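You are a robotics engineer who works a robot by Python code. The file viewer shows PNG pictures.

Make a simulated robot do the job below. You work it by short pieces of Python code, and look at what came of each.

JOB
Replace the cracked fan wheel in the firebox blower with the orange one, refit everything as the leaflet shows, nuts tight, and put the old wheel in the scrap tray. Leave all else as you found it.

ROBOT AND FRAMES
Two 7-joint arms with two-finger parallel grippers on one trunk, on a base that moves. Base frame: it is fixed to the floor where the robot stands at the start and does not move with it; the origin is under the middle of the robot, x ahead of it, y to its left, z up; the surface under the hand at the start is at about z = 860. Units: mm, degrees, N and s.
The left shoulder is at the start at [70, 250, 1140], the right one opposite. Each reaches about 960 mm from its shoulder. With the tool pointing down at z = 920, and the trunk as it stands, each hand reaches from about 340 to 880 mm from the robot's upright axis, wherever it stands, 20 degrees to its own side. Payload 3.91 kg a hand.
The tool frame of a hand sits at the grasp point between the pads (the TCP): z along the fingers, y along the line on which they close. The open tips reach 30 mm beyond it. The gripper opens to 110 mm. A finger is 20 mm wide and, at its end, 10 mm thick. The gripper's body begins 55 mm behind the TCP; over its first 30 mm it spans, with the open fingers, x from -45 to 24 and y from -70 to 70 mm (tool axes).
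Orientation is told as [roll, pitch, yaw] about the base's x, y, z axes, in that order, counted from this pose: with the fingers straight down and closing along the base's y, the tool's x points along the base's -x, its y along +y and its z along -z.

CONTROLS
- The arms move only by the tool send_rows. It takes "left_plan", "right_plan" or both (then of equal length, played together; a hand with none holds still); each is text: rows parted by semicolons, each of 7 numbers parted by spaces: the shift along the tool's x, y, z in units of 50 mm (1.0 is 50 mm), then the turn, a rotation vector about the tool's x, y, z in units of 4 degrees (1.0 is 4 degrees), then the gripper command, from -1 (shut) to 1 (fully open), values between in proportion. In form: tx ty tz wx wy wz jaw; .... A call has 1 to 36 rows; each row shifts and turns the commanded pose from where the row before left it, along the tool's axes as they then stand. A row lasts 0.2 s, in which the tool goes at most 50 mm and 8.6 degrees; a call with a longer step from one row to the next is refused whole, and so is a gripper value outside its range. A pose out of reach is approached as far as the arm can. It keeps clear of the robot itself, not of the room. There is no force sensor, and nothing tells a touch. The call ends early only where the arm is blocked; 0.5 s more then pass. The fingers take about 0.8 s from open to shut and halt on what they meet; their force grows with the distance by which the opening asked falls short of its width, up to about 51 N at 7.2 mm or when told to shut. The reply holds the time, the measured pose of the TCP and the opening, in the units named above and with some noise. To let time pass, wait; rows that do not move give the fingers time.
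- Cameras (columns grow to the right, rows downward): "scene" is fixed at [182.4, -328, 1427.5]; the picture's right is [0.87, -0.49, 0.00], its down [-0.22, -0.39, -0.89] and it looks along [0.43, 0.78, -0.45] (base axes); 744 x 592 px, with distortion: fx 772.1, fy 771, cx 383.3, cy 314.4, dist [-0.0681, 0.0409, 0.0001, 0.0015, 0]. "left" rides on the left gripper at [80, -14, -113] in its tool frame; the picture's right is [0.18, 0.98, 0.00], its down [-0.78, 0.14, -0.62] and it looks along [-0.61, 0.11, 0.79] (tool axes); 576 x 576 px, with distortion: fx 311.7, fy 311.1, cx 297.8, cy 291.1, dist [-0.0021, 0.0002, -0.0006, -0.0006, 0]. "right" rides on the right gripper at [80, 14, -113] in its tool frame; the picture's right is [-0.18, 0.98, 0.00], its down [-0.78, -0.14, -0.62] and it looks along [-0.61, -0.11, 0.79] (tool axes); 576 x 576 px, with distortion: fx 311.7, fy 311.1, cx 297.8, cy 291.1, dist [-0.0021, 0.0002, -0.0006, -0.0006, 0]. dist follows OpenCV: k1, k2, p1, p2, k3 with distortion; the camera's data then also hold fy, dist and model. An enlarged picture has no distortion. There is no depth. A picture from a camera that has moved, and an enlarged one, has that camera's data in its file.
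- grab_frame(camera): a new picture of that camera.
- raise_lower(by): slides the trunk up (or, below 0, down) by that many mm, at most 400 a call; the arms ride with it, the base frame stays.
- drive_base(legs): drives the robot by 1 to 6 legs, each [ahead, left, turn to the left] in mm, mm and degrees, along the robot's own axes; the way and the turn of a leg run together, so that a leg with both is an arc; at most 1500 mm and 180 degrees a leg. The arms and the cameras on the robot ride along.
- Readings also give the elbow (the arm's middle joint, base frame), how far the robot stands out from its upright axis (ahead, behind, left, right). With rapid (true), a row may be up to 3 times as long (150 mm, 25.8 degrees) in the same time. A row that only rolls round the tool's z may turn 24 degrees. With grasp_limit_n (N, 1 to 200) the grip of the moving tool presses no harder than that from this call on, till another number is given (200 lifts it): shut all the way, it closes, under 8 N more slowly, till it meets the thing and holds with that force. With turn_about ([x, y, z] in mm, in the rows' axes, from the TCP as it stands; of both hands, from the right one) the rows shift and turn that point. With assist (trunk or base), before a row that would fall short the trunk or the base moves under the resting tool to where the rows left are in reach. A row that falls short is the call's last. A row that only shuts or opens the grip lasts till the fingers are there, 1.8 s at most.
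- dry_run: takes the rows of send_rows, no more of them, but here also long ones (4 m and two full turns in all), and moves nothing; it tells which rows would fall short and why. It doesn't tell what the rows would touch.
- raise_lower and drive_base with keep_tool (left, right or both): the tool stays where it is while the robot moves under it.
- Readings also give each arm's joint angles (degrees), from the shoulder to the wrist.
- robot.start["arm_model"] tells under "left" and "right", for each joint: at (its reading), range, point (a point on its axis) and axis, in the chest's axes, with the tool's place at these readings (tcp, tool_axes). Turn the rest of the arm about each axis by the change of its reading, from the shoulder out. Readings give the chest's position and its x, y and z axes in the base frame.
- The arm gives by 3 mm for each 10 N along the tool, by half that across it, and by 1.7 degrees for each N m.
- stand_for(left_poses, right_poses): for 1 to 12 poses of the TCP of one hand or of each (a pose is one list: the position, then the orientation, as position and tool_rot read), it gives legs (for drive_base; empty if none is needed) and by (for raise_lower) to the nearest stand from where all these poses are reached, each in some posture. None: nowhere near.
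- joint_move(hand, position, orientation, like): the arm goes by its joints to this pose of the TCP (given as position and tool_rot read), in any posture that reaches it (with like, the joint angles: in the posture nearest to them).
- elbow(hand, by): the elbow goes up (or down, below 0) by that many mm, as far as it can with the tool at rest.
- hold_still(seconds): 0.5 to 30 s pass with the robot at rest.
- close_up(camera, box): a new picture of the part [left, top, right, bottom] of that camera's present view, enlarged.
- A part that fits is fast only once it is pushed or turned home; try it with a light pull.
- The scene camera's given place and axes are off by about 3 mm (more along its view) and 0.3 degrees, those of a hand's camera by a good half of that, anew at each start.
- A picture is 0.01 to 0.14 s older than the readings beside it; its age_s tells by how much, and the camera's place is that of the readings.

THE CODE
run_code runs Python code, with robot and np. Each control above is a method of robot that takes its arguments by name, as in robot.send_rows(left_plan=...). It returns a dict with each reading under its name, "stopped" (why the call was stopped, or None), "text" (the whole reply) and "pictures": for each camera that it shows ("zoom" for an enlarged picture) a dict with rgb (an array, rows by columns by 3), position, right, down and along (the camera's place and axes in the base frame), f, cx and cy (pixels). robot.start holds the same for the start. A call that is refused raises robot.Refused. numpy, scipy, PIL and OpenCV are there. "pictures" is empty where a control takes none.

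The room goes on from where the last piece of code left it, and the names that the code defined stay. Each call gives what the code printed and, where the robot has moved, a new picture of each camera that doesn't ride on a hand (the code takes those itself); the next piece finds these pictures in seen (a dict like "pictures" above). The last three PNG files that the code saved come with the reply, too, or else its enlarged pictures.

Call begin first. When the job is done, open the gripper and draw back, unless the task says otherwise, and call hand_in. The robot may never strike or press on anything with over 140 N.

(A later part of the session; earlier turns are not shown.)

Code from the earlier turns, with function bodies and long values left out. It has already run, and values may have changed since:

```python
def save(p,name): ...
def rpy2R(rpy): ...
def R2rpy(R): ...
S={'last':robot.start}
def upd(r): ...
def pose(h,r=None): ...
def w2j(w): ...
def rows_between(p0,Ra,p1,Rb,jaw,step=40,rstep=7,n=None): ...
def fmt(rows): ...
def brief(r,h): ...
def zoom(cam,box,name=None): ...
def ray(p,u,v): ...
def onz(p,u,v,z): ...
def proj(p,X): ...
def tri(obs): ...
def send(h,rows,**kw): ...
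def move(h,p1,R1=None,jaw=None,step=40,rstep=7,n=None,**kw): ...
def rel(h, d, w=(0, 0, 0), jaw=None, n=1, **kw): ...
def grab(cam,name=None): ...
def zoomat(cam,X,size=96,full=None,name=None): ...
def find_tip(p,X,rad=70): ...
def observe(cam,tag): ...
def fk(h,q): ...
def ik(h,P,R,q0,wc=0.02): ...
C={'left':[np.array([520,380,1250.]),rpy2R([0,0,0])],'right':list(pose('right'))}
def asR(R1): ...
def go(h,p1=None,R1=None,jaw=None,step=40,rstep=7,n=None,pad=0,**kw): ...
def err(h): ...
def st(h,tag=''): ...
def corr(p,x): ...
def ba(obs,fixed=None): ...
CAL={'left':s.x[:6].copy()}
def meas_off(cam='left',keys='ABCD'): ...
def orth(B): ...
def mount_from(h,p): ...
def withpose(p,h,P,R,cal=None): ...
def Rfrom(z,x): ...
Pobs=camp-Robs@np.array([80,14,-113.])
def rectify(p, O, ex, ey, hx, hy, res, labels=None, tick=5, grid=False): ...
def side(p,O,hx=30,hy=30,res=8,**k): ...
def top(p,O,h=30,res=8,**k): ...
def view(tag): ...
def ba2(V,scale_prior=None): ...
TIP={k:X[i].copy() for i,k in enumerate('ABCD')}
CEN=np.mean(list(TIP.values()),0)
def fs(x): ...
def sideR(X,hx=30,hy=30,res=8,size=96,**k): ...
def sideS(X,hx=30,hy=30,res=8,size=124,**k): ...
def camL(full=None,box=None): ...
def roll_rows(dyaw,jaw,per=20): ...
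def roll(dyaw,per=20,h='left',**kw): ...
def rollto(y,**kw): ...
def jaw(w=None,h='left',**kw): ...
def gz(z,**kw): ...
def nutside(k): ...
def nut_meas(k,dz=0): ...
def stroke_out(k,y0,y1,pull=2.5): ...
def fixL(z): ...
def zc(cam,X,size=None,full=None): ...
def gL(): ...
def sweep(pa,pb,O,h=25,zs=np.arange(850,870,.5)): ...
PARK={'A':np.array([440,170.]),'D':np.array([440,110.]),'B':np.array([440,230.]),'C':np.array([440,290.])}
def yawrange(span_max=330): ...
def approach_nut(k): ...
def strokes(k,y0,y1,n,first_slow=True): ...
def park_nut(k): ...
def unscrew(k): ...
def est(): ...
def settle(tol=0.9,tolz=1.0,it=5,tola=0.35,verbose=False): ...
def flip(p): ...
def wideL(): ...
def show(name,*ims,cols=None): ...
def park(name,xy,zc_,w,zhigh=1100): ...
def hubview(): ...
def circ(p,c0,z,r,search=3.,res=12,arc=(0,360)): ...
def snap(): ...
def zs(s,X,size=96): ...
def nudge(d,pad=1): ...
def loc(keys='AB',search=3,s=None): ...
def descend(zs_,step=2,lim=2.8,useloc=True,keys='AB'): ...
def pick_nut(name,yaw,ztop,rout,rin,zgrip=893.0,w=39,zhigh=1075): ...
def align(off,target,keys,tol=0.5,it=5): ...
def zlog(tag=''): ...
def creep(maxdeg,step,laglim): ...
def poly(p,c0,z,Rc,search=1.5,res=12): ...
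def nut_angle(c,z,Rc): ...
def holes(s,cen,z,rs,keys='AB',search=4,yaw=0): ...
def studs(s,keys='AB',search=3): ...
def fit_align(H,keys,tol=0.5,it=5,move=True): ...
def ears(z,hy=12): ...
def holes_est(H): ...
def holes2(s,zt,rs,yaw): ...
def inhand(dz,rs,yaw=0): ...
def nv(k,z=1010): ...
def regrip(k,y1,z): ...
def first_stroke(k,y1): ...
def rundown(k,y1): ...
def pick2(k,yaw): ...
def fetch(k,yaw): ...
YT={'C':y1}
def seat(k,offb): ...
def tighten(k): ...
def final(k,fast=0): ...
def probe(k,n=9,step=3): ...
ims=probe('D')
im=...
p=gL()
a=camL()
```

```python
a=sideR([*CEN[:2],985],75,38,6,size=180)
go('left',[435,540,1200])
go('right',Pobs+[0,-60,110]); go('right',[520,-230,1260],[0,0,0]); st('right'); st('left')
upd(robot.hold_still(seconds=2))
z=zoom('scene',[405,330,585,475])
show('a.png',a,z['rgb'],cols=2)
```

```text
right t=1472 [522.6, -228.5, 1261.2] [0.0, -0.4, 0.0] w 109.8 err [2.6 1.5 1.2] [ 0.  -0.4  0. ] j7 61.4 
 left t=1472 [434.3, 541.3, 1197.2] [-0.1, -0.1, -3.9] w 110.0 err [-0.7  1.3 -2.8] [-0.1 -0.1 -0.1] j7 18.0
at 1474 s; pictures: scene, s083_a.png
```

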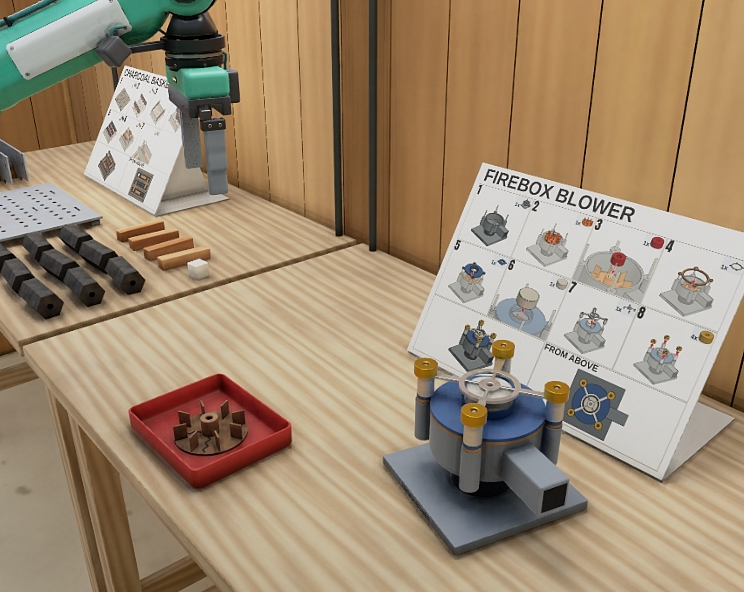

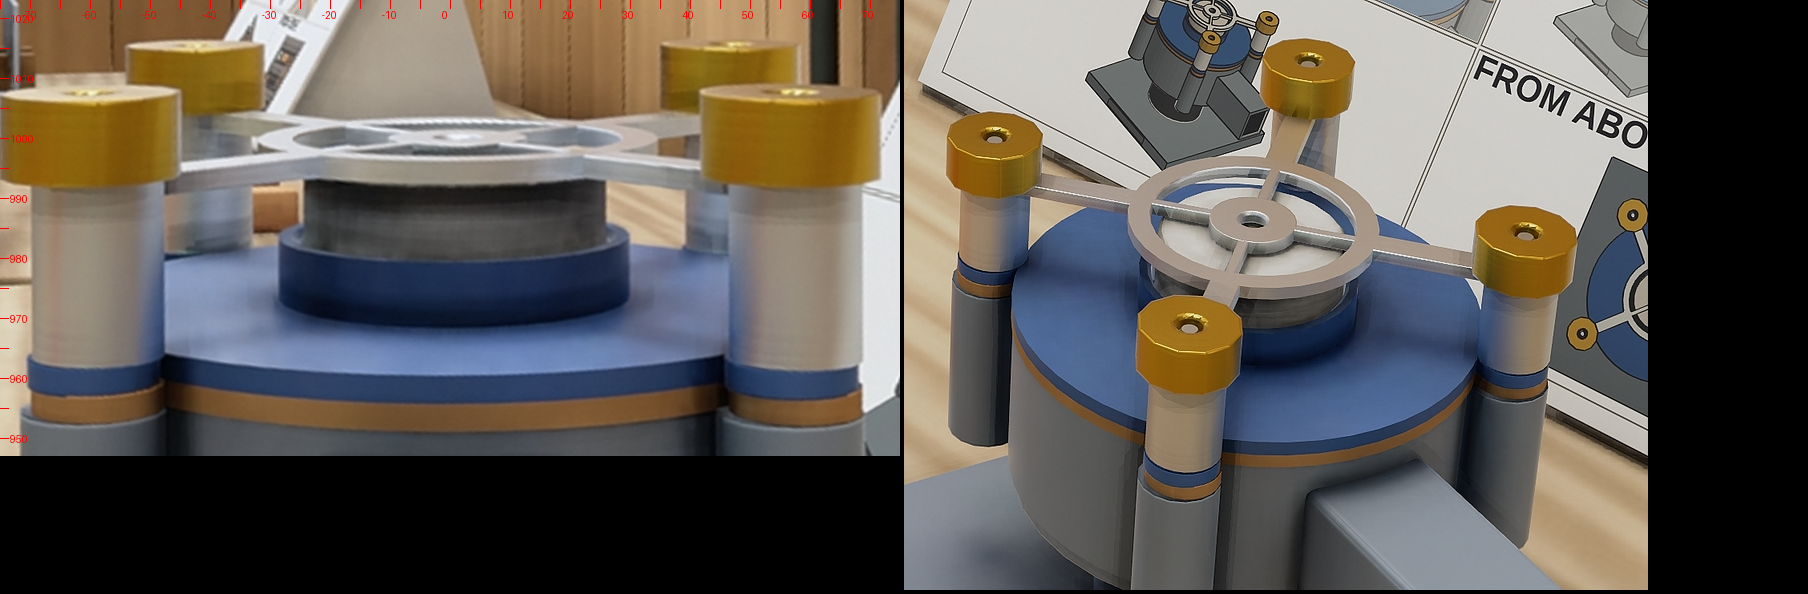

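Request:
hand_in()

```text
Handed in.
```

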